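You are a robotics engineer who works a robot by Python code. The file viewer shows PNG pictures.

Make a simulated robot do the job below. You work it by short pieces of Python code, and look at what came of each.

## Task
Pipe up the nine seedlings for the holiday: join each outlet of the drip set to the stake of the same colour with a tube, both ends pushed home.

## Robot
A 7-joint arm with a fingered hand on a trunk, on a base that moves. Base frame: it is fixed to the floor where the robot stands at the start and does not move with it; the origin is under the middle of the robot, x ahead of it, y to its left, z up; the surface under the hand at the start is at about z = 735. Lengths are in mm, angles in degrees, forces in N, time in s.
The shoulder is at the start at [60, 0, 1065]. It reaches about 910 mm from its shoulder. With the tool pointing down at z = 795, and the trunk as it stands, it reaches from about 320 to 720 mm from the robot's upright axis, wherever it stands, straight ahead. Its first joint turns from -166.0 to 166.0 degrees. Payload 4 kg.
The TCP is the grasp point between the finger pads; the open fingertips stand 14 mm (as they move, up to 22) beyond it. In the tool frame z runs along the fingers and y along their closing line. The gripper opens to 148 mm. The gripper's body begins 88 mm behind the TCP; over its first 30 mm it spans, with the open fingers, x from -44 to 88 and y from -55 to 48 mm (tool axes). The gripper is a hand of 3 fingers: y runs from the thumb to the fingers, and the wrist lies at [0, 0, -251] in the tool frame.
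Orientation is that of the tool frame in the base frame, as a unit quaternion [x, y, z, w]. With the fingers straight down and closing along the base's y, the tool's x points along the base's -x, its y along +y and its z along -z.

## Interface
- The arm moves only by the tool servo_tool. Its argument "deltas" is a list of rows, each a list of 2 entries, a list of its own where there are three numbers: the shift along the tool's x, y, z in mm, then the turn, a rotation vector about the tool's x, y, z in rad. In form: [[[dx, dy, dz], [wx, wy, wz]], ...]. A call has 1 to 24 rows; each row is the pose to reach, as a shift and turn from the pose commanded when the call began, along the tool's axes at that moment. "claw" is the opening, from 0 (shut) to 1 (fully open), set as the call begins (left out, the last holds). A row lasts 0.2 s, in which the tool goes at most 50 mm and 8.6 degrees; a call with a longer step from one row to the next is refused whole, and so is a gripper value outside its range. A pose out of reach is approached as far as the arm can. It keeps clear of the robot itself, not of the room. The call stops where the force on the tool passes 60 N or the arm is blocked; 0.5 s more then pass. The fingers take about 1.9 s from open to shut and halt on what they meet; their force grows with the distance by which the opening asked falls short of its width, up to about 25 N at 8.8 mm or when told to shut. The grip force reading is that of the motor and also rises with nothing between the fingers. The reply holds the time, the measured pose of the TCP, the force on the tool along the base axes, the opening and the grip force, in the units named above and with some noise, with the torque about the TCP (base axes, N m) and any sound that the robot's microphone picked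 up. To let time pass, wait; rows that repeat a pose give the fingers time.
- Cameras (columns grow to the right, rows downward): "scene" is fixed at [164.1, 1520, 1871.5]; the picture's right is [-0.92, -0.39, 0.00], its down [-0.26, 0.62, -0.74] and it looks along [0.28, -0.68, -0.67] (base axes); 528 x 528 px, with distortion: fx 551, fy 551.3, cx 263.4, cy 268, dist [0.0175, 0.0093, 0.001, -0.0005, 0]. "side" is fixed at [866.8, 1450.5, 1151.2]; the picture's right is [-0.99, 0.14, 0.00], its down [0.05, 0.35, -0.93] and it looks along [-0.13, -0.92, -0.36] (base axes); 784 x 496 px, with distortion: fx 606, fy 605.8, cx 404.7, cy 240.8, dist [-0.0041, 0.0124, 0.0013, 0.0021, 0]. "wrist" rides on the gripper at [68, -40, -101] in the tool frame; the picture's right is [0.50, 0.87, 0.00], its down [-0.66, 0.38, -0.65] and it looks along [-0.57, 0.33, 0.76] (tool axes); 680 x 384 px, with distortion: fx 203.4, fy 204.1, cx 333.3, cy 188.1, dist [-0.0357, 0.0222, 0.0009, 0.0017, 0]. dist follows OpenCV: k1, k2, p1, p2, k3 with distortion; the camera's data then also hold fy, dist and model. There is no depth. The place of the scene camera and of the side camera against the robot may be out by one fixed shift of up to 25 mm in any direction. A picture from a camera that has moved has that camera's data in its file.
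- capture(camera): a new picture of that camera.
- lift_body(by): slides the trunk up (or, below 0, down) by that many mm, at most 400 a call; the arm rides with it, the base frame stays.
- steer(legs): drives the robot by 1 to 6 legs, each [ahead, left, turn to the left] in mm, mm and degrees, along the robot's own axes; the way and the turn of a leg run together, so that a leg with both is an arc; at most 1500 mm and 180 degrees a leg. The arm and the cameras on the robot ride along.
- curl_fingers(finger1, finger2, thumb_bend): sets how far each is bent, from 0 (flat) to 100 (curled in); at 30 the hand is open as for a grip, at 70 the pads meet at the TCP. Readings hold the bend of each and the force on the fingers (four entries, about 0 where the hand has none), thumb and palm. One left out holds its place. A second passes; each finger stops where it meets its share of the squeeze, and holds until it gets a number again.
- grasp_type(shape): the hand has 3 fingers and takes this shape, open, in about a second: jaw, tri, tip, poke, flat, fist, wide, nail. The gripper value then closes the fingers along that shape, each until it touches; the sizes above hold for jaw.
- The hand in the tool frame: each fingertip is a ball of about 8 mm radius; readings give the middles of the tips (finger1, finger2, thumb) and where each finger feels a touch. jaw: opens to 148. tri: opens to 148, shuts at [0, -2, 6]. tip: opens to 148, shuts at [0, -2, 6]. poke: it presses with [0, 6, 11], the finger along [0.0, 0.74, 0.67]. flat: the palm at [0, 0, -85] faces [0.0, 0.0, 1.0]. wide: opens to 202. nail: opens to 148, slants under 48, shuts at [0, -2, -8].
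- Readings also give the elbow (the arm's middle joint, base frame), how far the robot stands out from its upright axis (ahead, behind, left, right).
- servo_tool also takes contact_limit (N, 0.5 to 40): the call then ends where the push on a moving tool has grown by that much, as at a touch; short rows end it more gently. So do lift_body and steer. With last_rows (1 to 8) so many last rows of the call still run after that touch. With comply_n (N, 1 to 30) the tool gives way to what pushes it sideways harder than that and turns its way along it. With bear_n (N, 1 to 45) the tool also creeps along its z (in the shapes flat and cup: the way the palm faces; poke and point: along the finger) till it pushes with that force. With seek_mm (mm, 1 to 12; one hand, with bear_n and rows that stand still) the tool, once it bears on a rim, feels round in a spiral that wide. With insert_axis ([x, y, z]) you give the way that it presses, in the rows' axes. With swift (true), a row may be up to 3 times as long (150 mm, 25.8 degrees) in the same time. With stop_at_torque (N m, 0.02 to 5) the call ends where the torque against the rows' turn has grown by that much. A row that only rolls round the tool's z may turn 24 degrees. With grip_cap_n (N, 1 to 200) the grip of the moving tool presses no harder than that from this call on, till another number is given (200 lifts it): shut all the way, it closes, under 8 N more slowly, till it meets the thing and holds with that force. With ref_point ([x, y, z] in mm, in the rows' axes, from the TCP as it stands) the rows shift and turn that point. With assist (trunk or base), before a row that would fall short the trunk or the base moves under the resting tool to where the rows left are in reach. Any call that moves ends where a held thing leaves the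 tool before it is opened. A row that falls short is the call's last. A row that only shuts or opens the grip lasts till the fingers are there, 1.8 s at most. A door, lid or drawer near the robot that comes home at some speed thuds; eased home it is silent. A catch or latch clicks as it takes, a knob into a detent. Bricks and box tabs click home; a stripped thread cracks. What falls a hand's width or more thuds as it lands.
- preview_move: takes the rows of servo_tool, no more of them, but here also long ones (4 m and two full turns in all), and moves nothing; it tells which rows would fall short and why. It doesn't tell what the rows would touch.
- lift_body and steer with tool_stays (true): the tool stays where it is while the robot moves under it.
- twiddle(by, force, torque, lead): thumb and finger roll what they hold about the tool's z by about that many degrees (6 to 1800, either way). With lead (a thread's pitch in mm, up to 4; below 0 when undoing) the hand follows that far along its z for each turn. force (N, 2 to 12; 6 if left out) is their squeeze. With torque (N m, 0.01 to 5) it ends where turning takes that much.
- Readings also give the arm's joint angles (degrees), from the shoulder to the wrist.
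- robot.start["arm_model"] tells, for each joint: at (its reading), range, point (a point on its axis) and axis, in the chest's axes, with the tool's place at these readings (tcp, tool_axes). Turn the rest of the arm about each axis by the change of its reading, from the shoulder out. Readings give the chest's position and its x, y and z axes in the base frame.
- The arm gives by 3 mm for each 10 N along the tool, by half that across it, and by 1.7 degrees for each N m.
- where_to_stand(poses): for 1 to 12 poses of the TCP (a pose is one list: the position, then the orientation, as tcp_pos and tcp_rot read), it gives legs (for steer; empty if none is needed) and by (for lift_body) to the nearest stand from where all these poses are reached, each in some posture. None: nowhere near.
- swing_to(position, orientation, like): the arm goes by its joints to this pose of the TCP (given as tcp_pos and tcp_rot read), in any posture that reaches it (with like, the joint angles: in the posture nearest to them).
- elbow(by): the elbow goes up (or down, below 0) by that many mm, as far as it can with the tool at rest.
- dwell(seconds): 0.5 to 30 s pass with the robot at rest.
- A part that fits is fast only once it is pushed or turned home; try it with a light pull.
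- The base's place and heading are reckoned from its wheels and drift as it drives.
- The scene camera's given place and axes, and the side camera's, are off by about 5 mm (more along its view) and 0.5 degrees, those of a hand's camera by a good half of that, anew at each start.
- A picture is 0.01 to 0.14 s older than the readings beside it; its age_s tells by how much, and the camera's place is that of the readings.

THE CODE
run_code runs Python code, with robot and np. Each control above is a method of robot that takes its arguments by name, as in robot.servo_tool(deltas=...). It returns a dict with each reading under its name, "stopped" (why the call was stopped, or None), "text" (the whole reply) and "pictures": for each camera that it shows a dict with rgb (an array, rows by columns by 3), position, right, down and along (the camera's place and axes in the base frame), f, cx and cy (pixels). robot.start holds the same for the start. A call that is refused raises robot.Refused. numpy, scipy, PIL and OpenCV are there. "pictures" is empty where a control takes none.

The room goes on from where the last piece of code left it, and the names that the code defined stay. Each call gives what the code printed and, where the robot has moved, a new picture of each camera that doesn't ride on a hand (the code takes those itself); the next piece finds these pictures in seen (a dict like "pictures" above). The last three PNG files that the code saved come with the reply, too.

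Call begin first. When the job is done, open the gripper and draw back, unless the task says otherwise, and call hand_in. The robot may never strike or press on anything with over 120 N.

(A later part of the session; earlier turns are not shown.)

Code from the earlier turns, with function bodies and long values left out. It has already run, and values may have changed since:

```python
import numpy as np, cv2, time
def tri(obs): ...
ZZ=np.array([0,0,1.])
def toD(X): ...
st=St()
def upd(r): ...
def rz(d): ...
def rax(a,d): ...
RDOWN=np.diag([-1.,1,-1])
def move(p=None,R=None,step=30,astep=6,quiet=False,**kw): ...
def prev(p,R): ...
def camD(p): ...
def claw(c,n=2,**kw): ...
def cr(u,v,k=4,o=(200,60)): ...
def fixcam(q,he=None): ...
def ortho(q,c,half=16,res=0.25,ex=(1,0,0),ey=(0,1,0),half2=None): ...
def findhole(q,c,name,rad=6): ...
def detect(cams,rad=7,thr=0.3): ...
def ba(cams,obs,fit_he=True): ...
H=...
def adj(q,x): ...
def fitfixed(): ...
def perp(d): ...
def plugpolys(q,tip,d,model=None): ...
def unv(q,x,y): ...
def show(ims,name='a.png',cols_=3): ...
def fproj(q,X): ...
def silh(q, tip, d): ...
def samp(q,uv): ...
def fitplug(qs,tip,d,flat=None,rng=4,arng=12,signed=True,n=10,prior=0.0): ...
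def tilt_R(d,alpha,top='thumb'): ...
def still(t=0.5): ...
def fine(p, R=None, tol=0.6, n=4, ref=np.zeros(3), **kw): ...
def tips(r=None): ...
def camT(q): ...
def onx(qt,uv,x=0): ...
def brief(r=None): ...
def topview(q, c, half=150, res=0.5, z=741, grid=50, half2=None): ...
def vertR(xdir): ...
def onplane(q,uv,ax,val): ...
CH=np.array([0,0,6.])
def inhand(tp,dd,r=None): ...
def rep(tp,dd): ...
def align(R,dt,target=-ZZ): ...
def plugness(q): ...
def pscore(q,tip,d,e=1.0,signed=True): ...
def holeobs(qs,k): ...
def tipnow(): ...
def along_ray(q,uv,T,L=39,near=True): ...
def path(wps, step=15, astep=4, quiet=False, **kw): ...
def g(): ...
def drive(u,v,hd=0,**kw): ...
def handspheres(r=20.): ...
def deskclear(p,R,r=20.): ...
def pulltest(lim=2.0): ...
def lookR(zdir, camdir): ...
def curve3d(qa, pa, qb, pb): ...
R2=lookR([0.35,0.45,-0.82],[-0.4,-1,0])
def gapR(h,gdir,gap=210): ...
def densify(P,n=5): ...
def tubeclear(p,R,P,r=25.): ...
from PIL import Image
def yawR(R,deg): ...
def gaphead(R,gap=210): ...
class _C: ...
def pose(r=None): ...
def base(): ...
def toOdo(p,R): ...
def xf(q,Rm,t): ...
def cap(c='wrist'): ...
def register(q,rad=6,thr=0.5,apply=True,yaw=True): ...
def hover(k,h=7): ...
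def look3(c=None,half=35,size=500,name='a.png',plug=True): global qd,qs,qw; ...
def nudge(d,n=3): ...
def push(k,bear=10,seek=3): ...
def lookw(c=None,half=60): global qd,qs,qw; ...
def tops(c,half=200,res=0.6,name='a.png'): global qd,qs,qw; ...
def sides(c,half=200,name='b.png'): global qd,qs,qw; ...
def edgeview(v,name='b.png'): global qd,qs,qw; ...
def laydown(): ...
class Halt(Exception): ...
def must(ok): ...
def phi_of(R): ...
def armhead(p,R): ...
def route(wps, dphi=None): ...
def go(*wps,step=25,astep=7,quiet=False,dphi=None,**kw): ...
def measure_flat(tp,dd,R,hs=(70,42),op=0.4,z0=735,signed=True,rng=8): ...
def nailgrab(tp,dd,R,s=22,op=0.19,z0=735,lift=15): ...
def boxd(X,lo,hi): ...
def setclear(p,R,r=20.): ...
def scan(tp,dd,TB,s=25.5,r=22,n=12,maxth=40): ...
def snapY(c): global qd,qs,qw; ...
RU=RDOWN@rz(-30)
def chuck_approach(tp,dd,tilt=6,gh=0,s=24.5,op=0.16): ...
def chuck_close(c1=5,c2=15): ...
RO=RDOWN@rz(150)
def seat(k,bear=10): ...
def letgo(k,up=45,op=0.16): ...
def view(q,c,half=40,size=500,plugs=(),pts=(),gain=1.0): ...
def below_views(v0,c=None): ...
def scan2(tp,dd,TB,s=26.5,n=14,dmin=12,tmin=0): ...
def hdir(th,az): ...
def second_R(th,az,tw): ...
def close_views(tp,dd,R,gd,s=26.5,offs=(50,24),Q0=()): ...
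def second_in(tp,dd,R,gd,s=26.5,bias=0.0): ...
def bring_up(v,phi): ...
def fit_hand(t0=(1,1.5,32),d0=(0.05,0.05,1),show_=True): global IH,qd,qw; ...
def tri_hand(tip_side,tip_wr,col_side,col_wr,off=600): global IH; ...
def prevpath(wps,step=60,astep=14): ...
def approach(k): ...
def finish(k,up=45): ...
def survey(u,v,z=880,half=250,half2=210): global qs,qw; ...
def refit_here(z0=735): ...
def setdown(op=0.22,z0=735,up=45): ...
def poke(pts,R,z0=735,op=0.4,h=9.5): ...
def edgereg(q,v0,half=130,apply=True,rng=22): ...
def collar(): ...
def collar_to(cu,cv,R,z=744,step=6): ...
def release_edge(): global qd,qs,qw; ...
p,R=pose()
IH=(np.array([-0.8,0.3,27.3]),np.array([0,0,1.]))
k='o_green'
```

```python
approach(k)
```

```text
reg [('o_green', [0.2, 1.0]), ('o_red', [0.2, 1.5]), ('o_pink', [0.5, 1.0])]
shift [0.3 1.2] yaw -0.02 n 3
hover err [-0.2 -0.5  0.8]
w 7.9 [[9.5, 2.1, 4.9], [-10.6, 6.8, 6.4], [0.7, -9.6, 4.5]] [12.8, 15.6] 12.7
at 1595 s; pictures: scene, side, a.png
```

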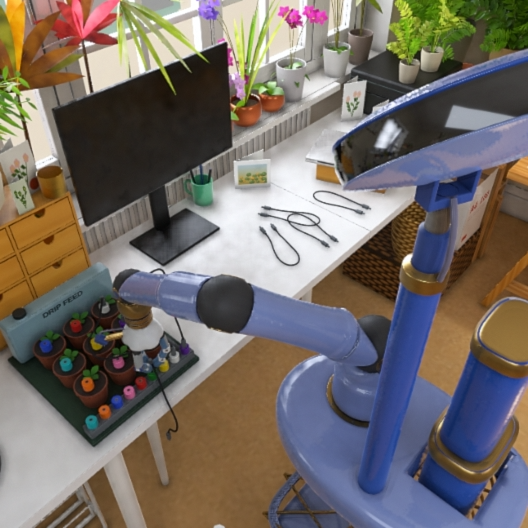

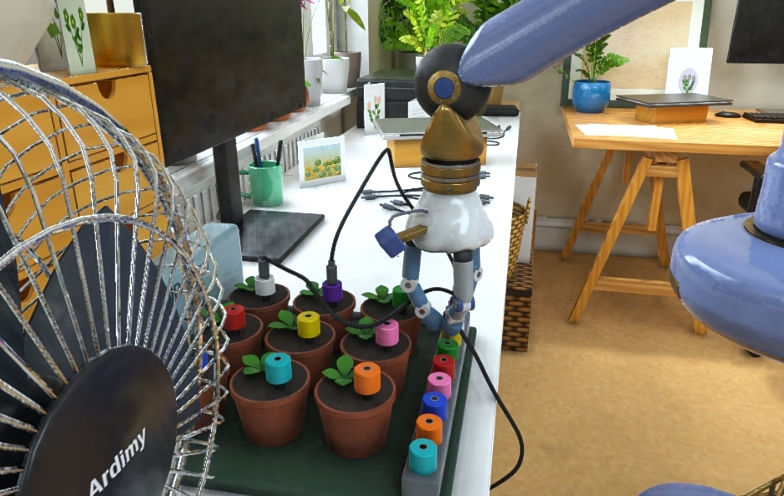

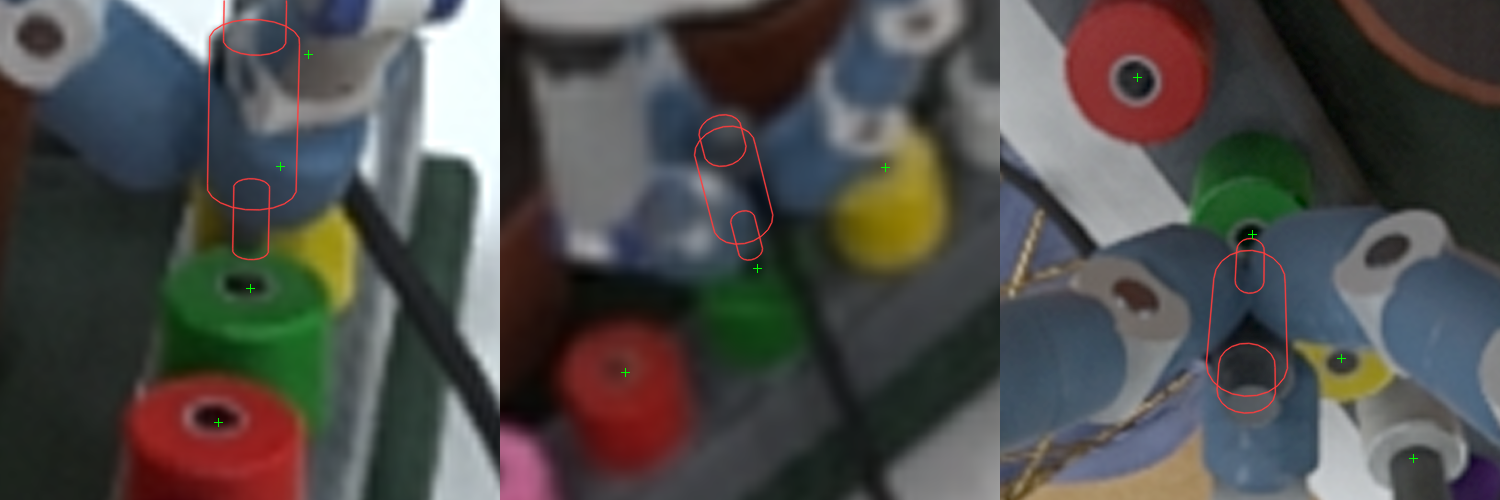

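```python
finish(k)
```

```text
touch: tip rel [ 0.4 -0.  -2.9] stopped in row 12: the force on the tool changed by as much as was asked; the commanded pose now lies on the row's line, as far along as the tool got [-0.9 -0.5 -0.9] None
w 7.9 [[9.5, 2.1, 4.9], [-10.6, 6.8, 6.4], [0.7, -9.6, 4.5]] [12.8, 15.7] 13.3
seek: tip rel [-1.4  0.6 -9.6]
t 1615.7 p [ 410.8 1066.9  811.4] F [-0.4  0.9  5.4] w 7.6 14.9 J [116, -55, 127, 94, 50, 57, 55] ['touch: [[4.5, 0.5, 5.0], [-6.2, 6.0, 4.9], [-1.2, -4.9, 5.4]]', 'the tool went since the first touch: [-1.0, 1.0, -6.2]', 'heard: snap', 'stopped in row 6: it sank and bears again, or is held from two sides; the commanded pose is now the measured o']
w 7.6 [[11.0, 1.1, 4.5], [-10.5, 9.0, 6.0], [0.7, -9.6, 4.5]] [13.9, 15.4] 12.9
heard snap
pull [(811.8, -1.2), (811.8, -2.4)] None
at 1621 s; pictures: scene, side, a.png
```

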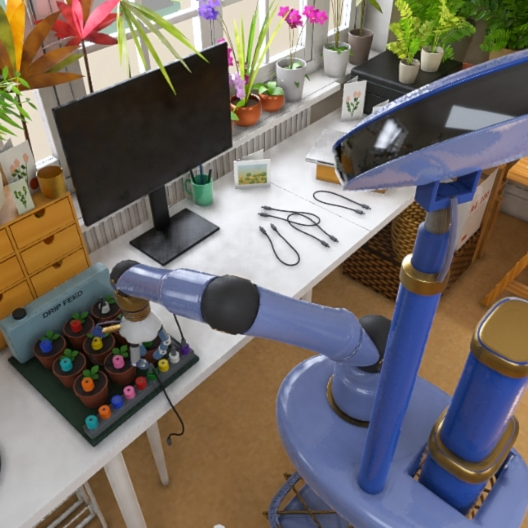

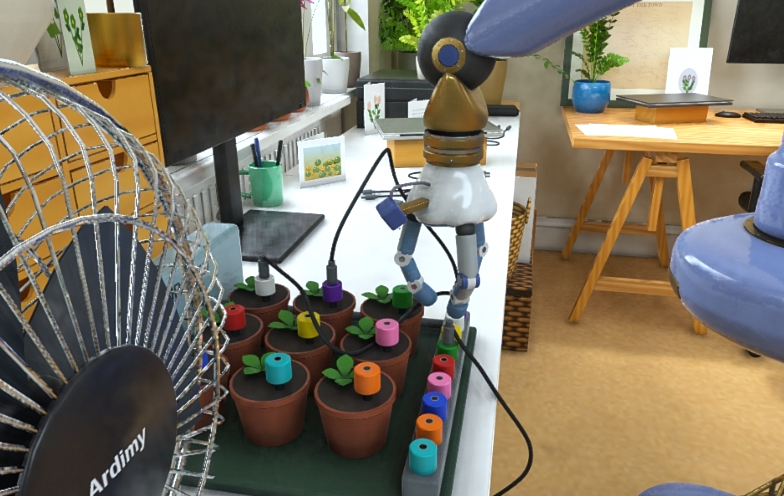

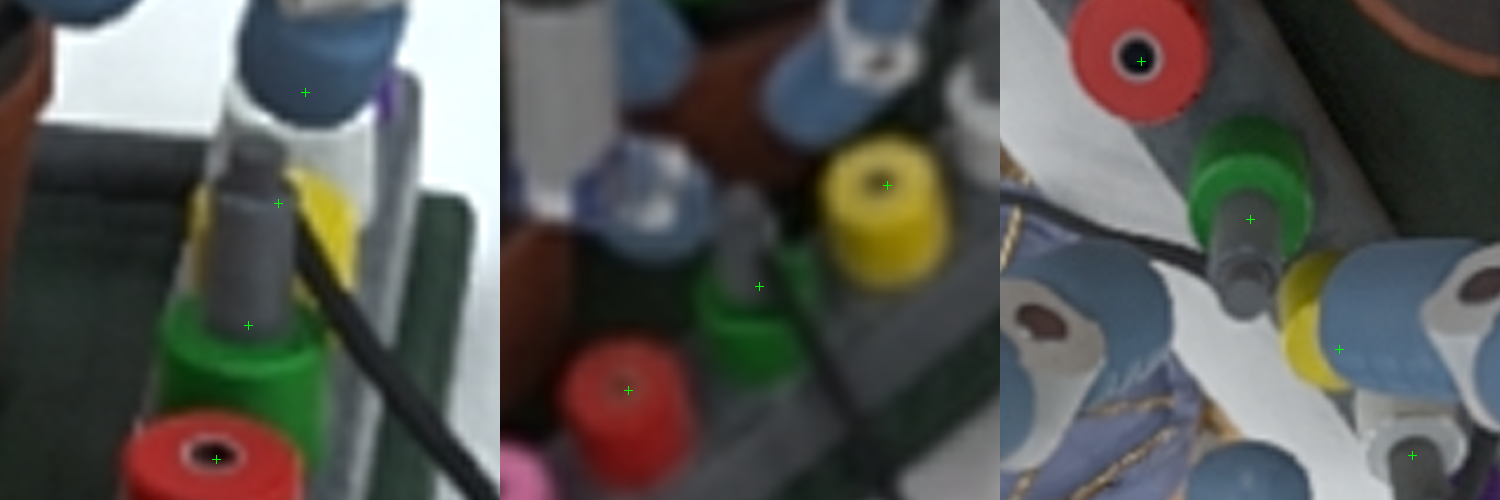

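```python
p,R=pose(); go((p+ZZ*60,R),quiet=True)
claw(1.0,n=1); go(((470,1085,985),RO),step=20); still()
qw=cap('wrist'); qs=cap('scene'); qd=cap('side')
show([topview(qw,(540,1100),half=190,res=0.55,z=835),view(qd,(540,1100,830),170,692)],'a.png')
```

```text
t 1625.4 p [ 468.7 1085.7  984.7] F [1.  0.2 0. ] w 147.8 0.0 J [124, -51, 120, 66, 42, 84, 64] []
Traceback (most recent call last):
  File "code194", line 4, in <module>
    show([topview(qw,(540,1100),half=190,res=0.55,z=835),view(qd,(540,1100,830),170,692)],'a.png')
    ~~~~^^^^^^^^^^^^^^^^^^^^^^^^^^^^^^^^^^^^^^^^^^^^^^^^^^^^^^^^^^^^^^^^^^^^^^^^^^^^^^^^^^^^^^^^^^
  File "code13", line 52, in show
    Image.fromarray(np.vstack([np.hstack(ims[i:i+cols_]) for i in range(0,len(ims),cols_)])).save(name)
                               ~~~~~~~~~^^^^^^^^^^^^^^^^
ValueError: all the input array dimensions except for the concatenation axis must match exactly, but along dimension 0, the array at index 0 has size 691 and the array at index 1 has size 692
at 1626 s; pictures: scene, side
```

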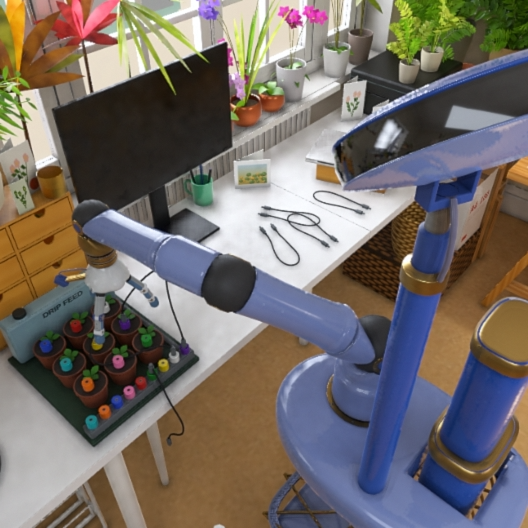

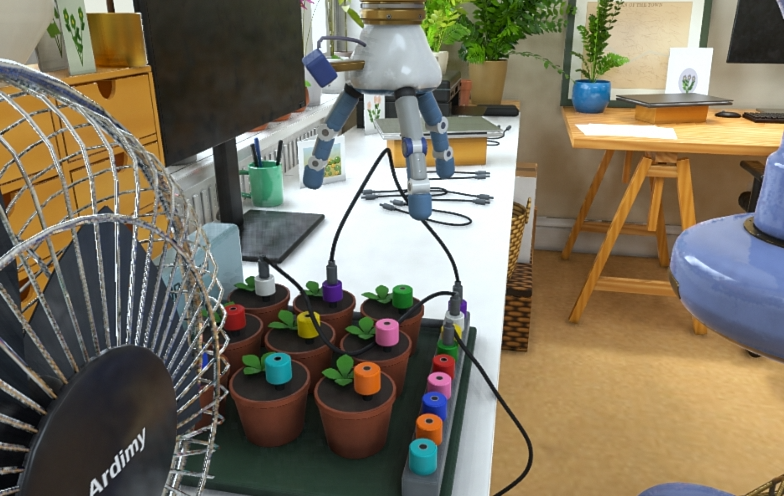

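```python
def show(ims,name='a.png',cols_=3):
    ims=list(ims); h=ims[0].shape[0]
    ims=[im if im.shape[0]==h else cv2.resize(im,(int(im.shape[1]*h/im.shape[0]),h)) for im in ims]
    if len(ims)>cols_:
        ims=[cv2.resize(im,(ims[0].shape[1],h)) for im in ims]
        while len(ims)%cols_: ims.append(np.zeros_like(ims[0]))
    Image.fromarray(np.vstack([np.hstack(ims[i:i+cols_]) for i in range(0,len(ims),cols_)])).save(name)
show([topview(qw,(540,1100),half=190,res=0.55,z=835),view(qd,(540,1100,830),170,692)],'a.png')
```

```text
at 1626 s; pictures: a.png
```

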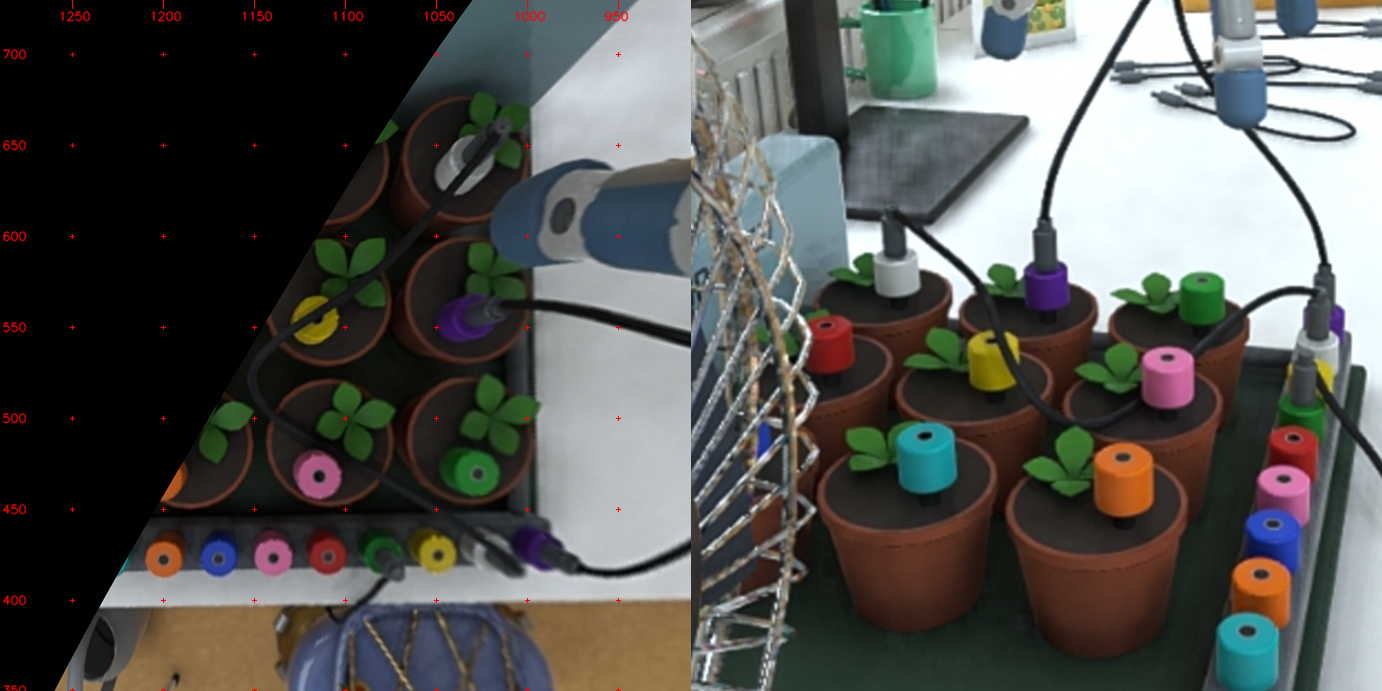

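```python
claw(0.35,n=1)
go(((330,1000,985),RO),((290,950,930),RDOWN@rz(-40)),dphi=None,step=20)
print(phi_of(pose()[1]),st.r['joint angles'],st.r['trunk'] if 'trunk' in st.r else [k_ for k_ in st.r.keys()])
print(toD(st.r['elbow']))
```

```text
t 1636.4 p [288.7 948.5 929.4] F [-0.1 -0.1  0. ] w 52.4 0.1 J [108, -12, 124, 125, 13, 49, -121] []
-40.0174721917476 [108.2, -11.7, 124.5, 125.0, 12.7, 49.2, -120.9] ['stopped', 'text', 'time_s', 'tcp_pos', 'tcp_rot', 'contact_force', 'moment', 'gripper_width', 'gripper_force', 'shape', 'bend', 'finger forces', 'fingertips', 'joint angles', 'elbow', "joints allow a turn about the tool's z of", 'trunk travel left (down, up)', 'robot x, y, heading', 'stands out', 'chest position', 'chest axes', 'pictures']
[  25.8  900.1 1367.8]
at 1636 s; pictures: scene, side
```

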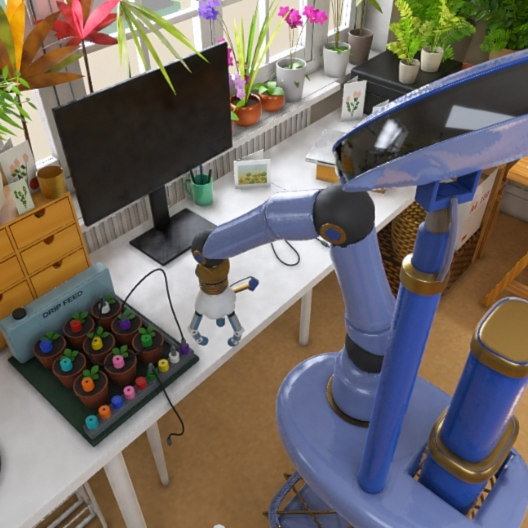

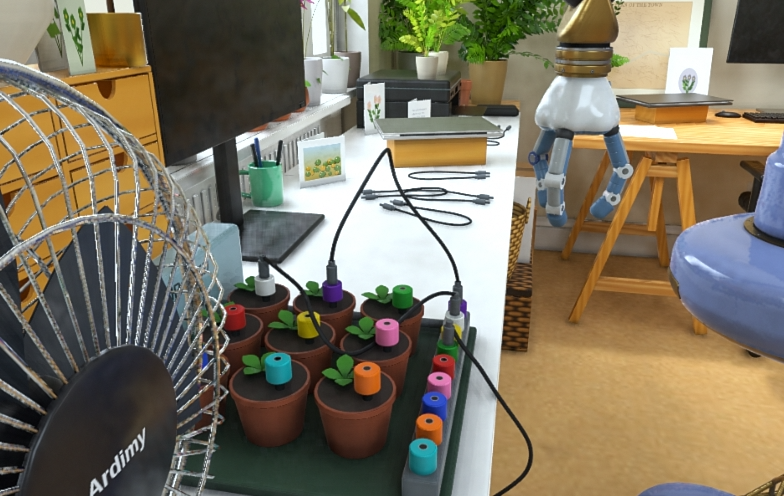

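```python
def trunkz(): return st.r['chest position'][2]
def below_views(v0,c=None,low=170):
    c=np.array([398,v0-3,505.]) if c is None else np.array(c,float)
    claw(0.35,n=1)
    go(((272,v0-110,780+low),RDOWN@rz(-40)),quiet=True)
    if low: upd(robot.lift_body(by=-low)); brief()
    go(((275,v0-110,640),R2),(c+np.array([-85,-75,35]),R2),step=20); still(1)
    q1=cap('wrist')
    go((c+np.array([-35,-95,20]),R2),step=15,quiet=True); still(0.6)
    q2=cap('wrist'); q3=cap('scene')
    show([view(q,c,60,500,gain=1.4) for q in (q1,q2,q3)],'a.png')
    return q1,q2,q3
print(trunkz(),st.r['trunk travel left (down, up)'],R2.round(2))
q1,q2,q3=below_views(H['o_green'][1])
```

```text
1041.0 [-476.0, 114.0] [[-0.6 -0.7  0.3]
 [-0.5  0.7  0.5]
 [-0.6  0.1 -0.8]]
t 1640.0 p [271.9 956.2 781.9] F [0.4 0.  0.2] w 52.4 0.1 J [101, -4, 122, 126, 5, 51, -111] []
PATH FAIL err 164.8 13.9 t 1641.5 p [273.6 954.7 696.7] F [-1.   0.3 -0.1] w 52.5 0.1 J [131, -8, 143, 146, 61, 20, -174] ['out of reach, approached as far as the arm can: row 5 (row 5: joint 3, 4, 7 at its end (1 is at the shoulder);']
Traceback (most recent call last):
  File "code197", line 14, in <module>
    q1,q2,q3=below_views(H['o_green'][1])
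             ~~~~~~~~~~~^^^^^^^^^^^^^^^^^
  File "code197", line 7, in below_views
    go(((275,v0-110,640),R2),(c+np.array([-85,-75,35]),R2),step=20); still(1)
    ~~^^^^^^^^^^^^^^^^^^^^^^^^^^^^^^^^^^^^^^^^^^^^^^^^^^^^^^^^^^^^^
  File "code125", line 24, in go
    must(path(route(wps,dphi),step=step,astep=astep,quiet=quiet,**kw))
    ~~~~^^^^^^^^^^^^^^^^^^^^^^^^^^^^^^^^^^^^^^^^^^^^^^^^^^^^^^^^^^^^^^
  File "code125", line 3, in must
    if not ok: raise Halt('move failed')
               ^^^^^^^^^^^^^^^^^^^^^^^^^
Halt: move failed
at 1642 s; pictures: scene, side
```

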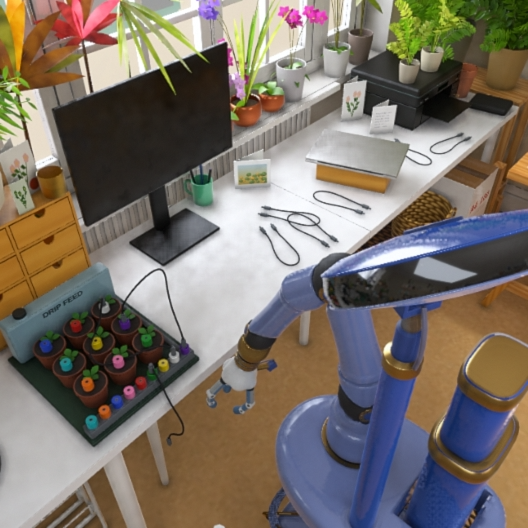

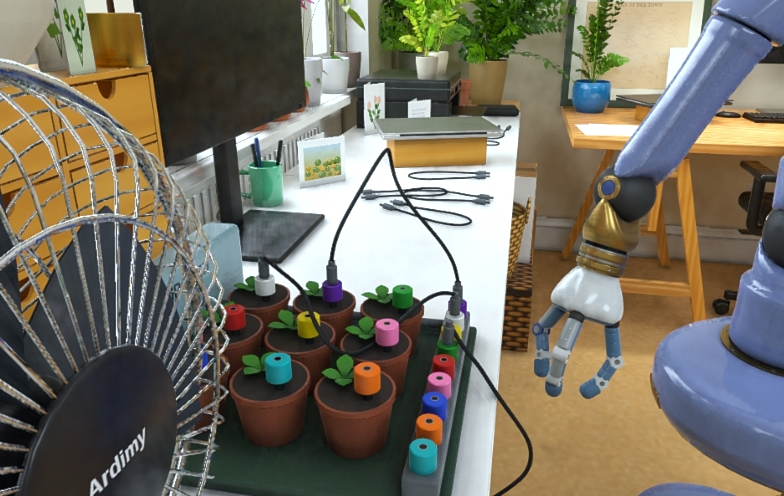

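```python
go(((272,956,790),RDOWN@rz(-40)),step=15)
go(((272,1010,850),RDOWN@rz(27)),step=15)
P,Qn=toOdo(np.array([272,1010,850.]),RDOWN@rz(27))
r=upd(robot.swing_to(position=P,orientation=Qn,like=[20,15,0,125,0,45,-40])); brief(); print(toD(st.r['elbow']),trunkz())
```

```text
t 1643.4 p [271.9 955.5 791. ] F [-0.7 -0.1  0.6] w 52.5 0.0 J [99, -3, 121, 125, 3, 53, -109] []
t 1645.7 p [ 272.3 1012.4  850.1] F [-0.1 -0.8  0. ] w 52.5 0.1 J [91, -3, 120, 114, 3, 64, -34] []
t 1648.8 p [ 271.8 1009.8  849.1] F [-0.4 -0.  -0.3] w 52.5 0.0 J [-4, 2, 27, 114, 0, 64, -31] []
[  11.6  847.1 1208.4] 871.4
at 1649 s; pictures: scene, side
```

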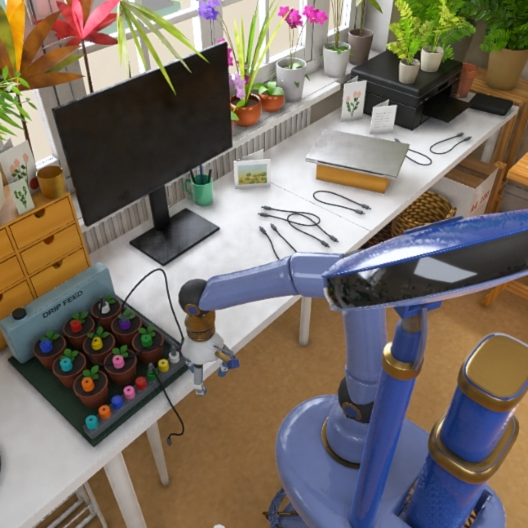

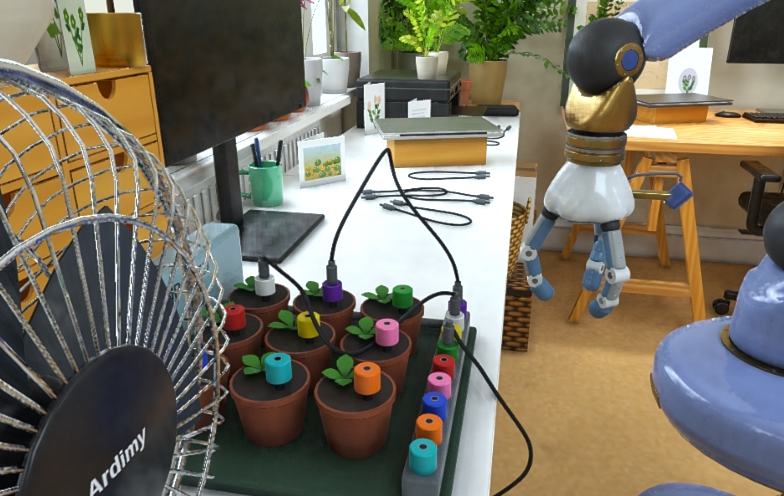

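```python
Rg,gd=second_R(36,138,15); print(phi_of(Rg),gd)
def left_views(v0,c=None):
    c=np.array([398,v0+5,505.]) if c is None else np.array(c,float)
    claw(0.32,n=1); Rv_=RDOWN@rz(27)
    go(((268,v0+95,850),Rv_),((268,v0+95,660),Rv_),(c+np.array([-115,85,50]),Rg),step=20,astep=5); still(0.7)
    q1=cap('wrist')
    go((c+np.array([-75,95,-25]),Rg),step=15,quiet=True); still(0.6)
    q2=cap('wrist'); q3=cap('scene')
    show([view(q,c,70,500,gain=1.4) for q in (q1,q2,q3)],'a.png')
    return q1,q2,q3
v0=H['o_green'][1]; c=np.array([398,v0+5,505.])
print(deskclear(c+np.array([-115,85,50]),Rg,28)[0],deskclear(c+np.array([-75,95,-25]),Rg,28)[0])
q1,q2,q3=left_views(v0)
```

```text
27.0 [ 0.4 -0.7  0.6]
85.17266287203039 101.42652184500483
t 1655.8 p [ 283.5 1156.1  554. ] F [ 1.1  0.4 -0.3] w 46.9 0.1 J [-64, 56, 1, 98, -48, 50, 42] []
at 1659 s; pictures: scene, side, a.png
```

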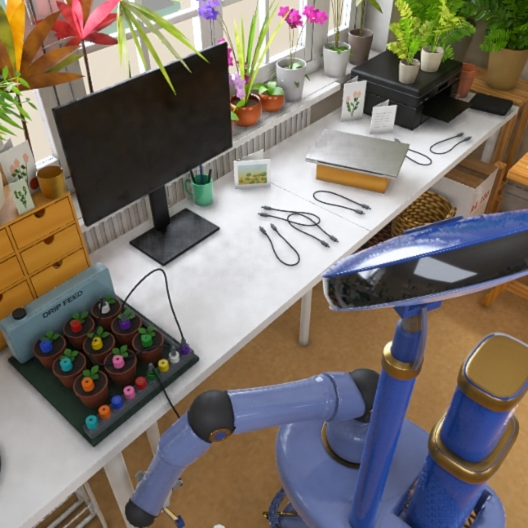

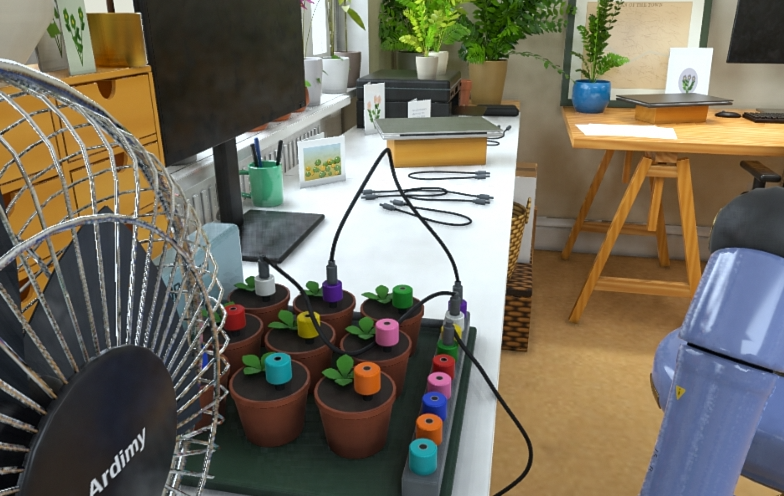

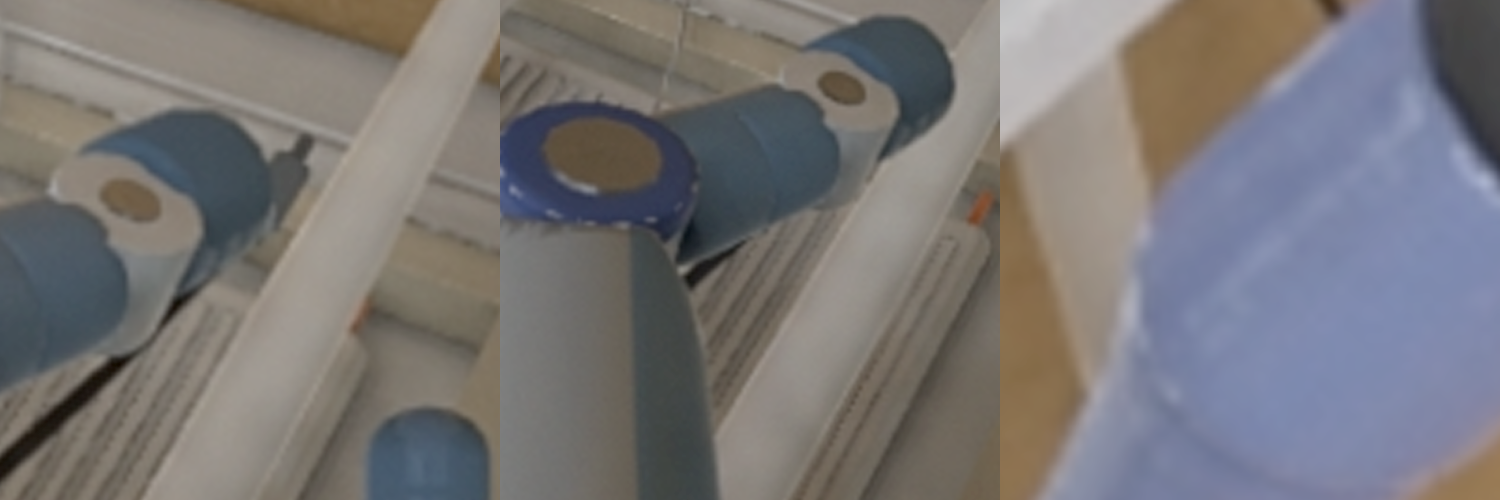

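```python
c=np.array([398,v0+3,498.])
go((c-gd*80,Rg),step=15,quiet=True); still(0.6); q2=cap('wrist')
show([view(q,c,70,500,gain=1.4) for q in (q1,q2)],'a.png'); Image.fromarray(q2['rgb']).resize((1360,768)).save('b.png')
```

```text
at 1661 s; pictures: scene, side, a.png, b.png
```

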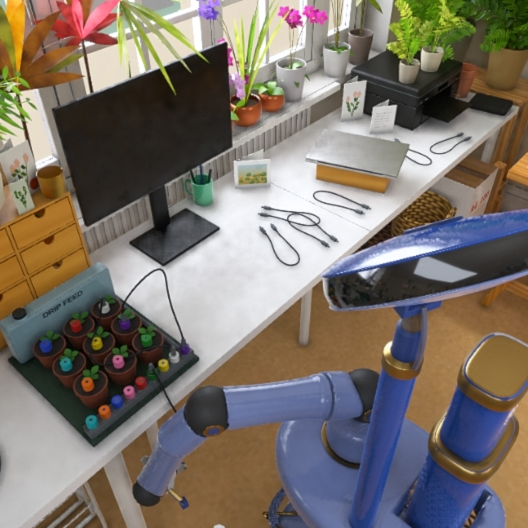

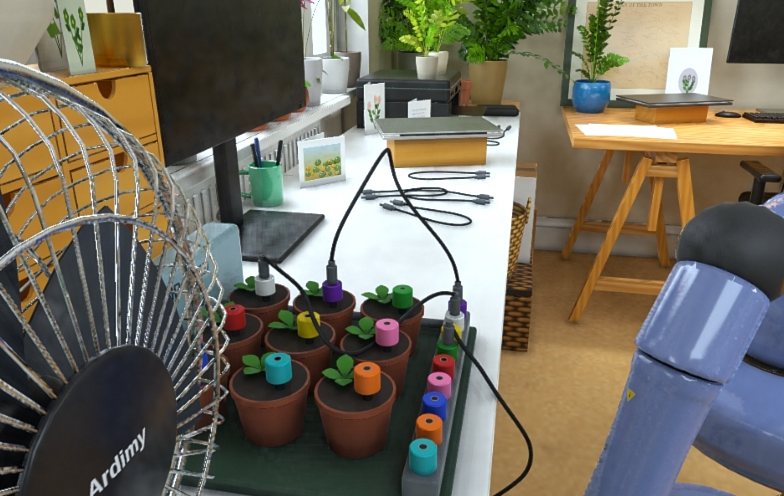

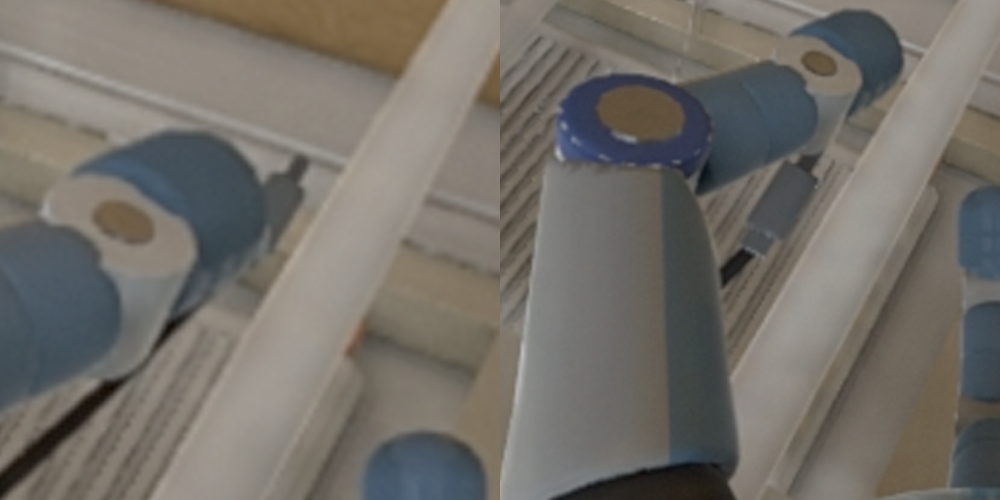

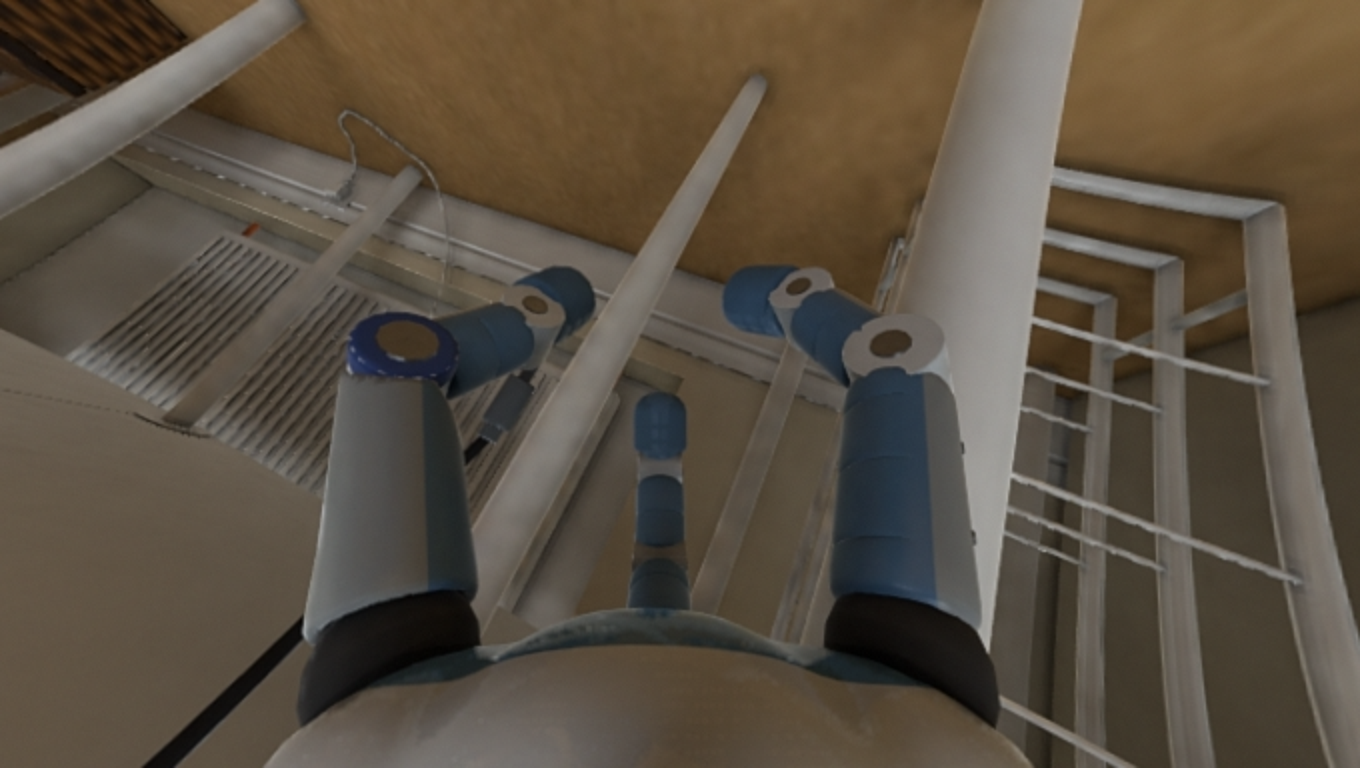

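```python
Xs,e=tri([(q1,unv(q1,286,184)),(q2,unv(q2,298,174))]); print(Xs,e)
dd=-ZZ*1.0; tp=Xs+dd*10
tp,dd,s_=fitplug([q2],tp,dd,signed=False,rng=3,arng=6,prior=0.1); print(tp,dd,s_)
c=tp-dd*26.5
for o in (50,24,0): print(o,deskclear(c-gd*o-Rg@CH,Rg,28)[0])
show([view(q,tp-dd*19,45,450,plugs=[(tp,dd)],gain=1.4) for q in (q1,q2)],'a.png')
```

```text
[ 403.4 1065.1  471.7] [array([0.2, 0.2]), array([-0.4, -0.3])]
[ 404.9 1065.2  460.3] [-0. -0. -1.] 2.365661554324458
50 56.85270931075554
24 41.385451423148595
0 25.45542194698946
at 1661 s; pictures: a.png
```

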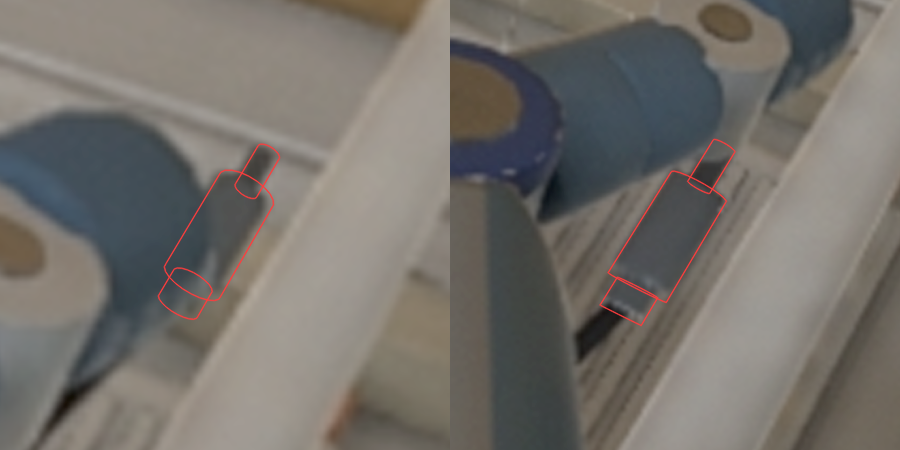

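```python
tp,dd,Q=close_views(tp,dd,Rg,gd,Q0=[q2])
```

```text
[ 407.1 1063.3  459.7] [-0.01, 0.0, -1.0] 1.51 shift [ 2.2 -1.8 -0.6]
[ 407.5 1063.5  459.6] [-0.01, 0.0, -1.0] 1.61 shift [ 0.4  0.2 -0.1]
at 1664 s; pictures: scene, side, a.png
```

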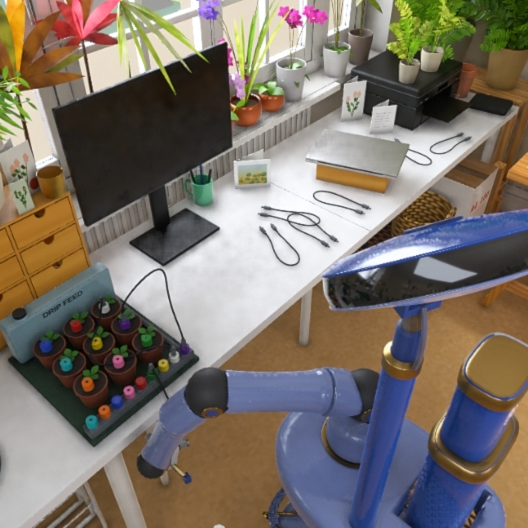

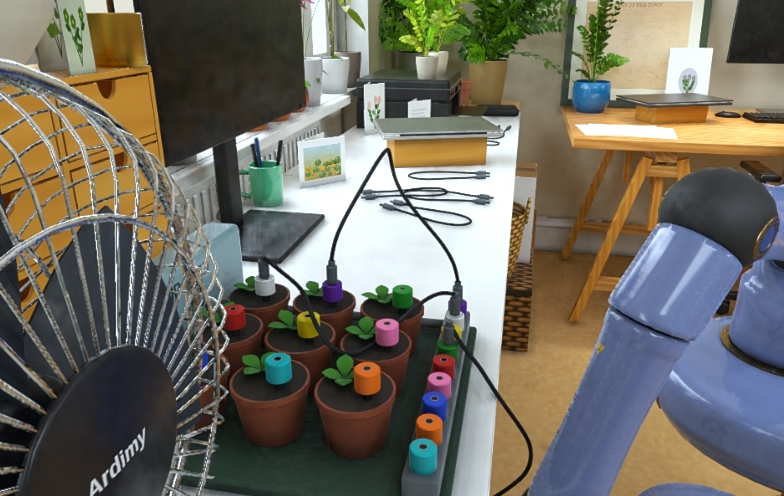

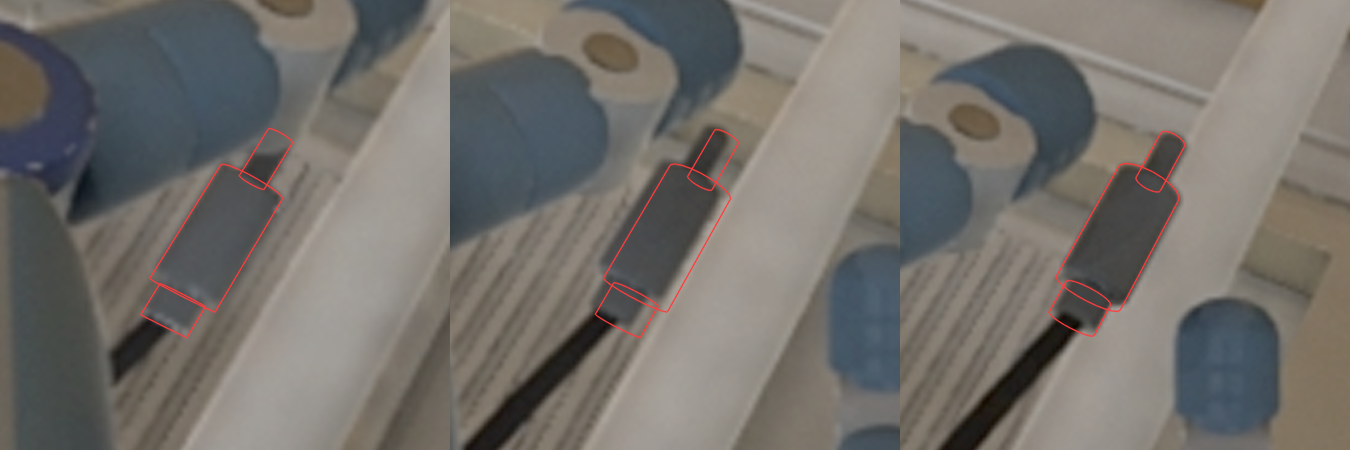

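```python
tp=tp+np.array([-1,0.7,0]); second_in(tp,dd,Rg,gd)
```

```text
err [ 0.2 -0.9  0.8]
tip in tool [14.5  3.2 26.9] dir [0.58, 0.15, 0.8] theta 37 axis at z=6: [-0.7 -0.6  6. ] s=26.1
at 1671 s; pictures: scene, side, a.png
```

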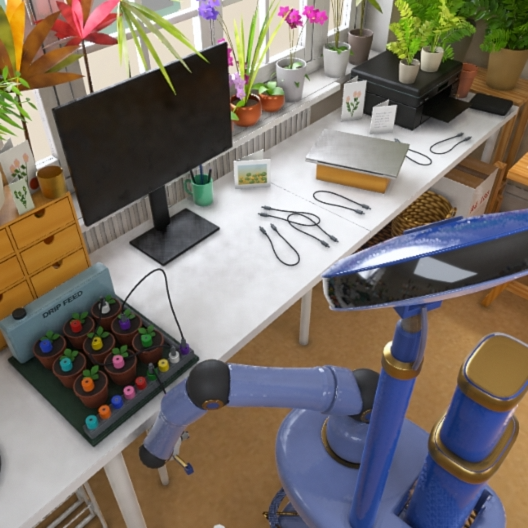

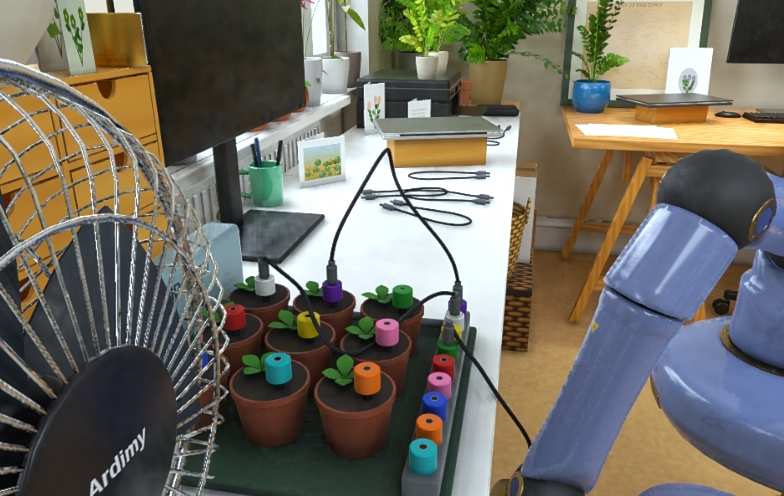

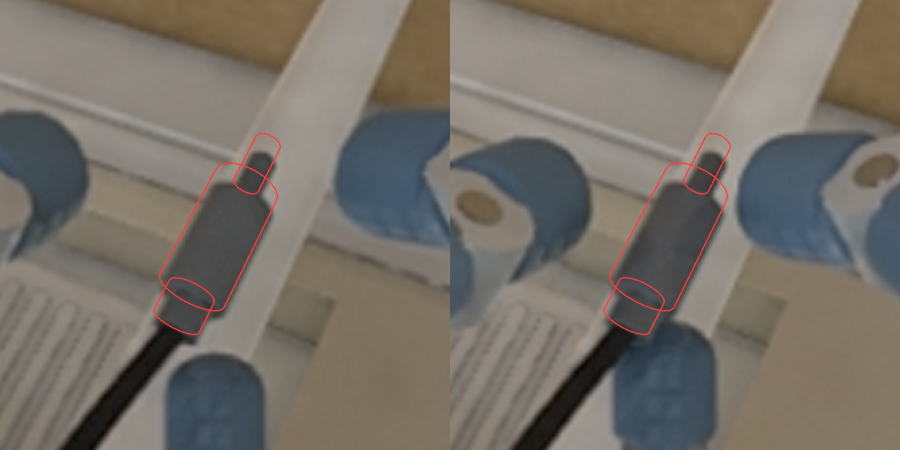

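```python
nudge((0,0,3.5)); still(0.6); qa=cap('wrist')
t1,d1,s_=fitplug([qa],tp+ZZ*3,dd,signed=False,rng=2,arng=4,prior=0.15); print(t1,d1,s_); rep(t1,d1)
show([view(qa,t1-d1*19,40,450,plugs=[(t1,d1)],gain=1.5)],'a.png')
```

```text
nudged [-0.4  0.5  4.7]
[ 408.9 1063.8  465. ] [ 0. -0. -1.] 1.9450322638071507
tip in tool [11.7  3.7 28. ] dir [0.56, 0.15, 0.81] theta 36 axis at z=6: [-3.5 -0.3  6. ] s=27.0
at 1672 s; pictures: scene, side, a.png
```

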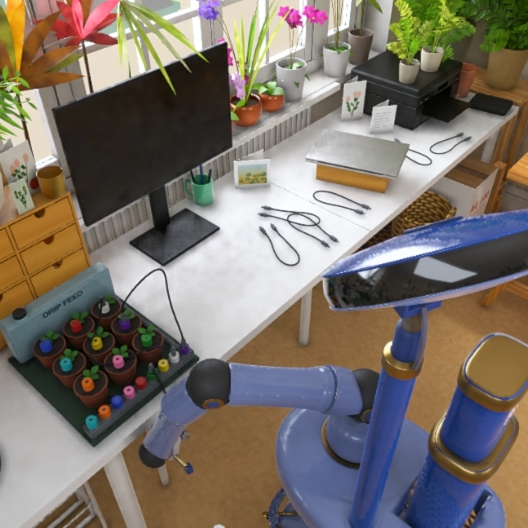

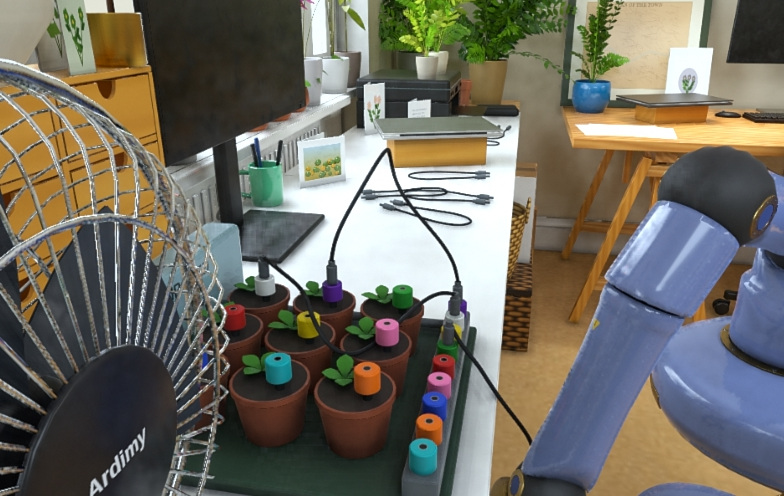

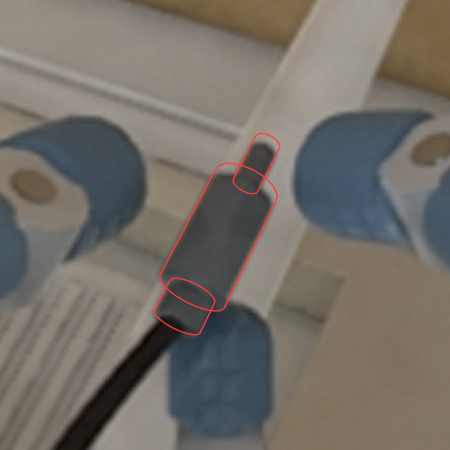

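```python
chuck_close(3,10); q=cap('wrist'); p,R=pose()
Image.fromarray(view(q,p+R@np.array([0,0,10.]),35,500,gain=1.6)).save('b.png')
if st.r['gripper_width']>6:
    bring_up(v0+35,27); fit_hand()
```

```text
w 7.9 [[7.9, 5.2, 5.7], [-12.7, 7.8, 5.6], [-0.1, -11.7, 5.7]] [1.1, 3.7] 3.5
w 8.8 [[7.2, 3.8, 5.0], [-12.7, 7.8, 5.6], [-0.1, -11.7, 5.7]] [3.8, 7.4] 7.2
[[2.7, 3.2, 6.6], [-9.1, 2.7, 5.1], [-3.0, -7.0, 5.7]]
t 1682.8 p [ 289.4 1099.1  901. ] F [ 0.3 -0.6 -0.8] w 8.3 7.2 J [-11, 12, 34, 94, -7, 76, -16] ['touch: [[2.3, 1.8, 6.5], [-9.1, 4.0, 5.7], [-2.8, -5.6, 5.9]]']
w 8.3 [[7.2, 3.8, 5.0], [-12.5, 8.7, 5.7], [-0.2, -10.8, 6.1]] [5.0, 7.4] 7.4
at 1684 s; pictures: scene, side, b.png, a.png
```

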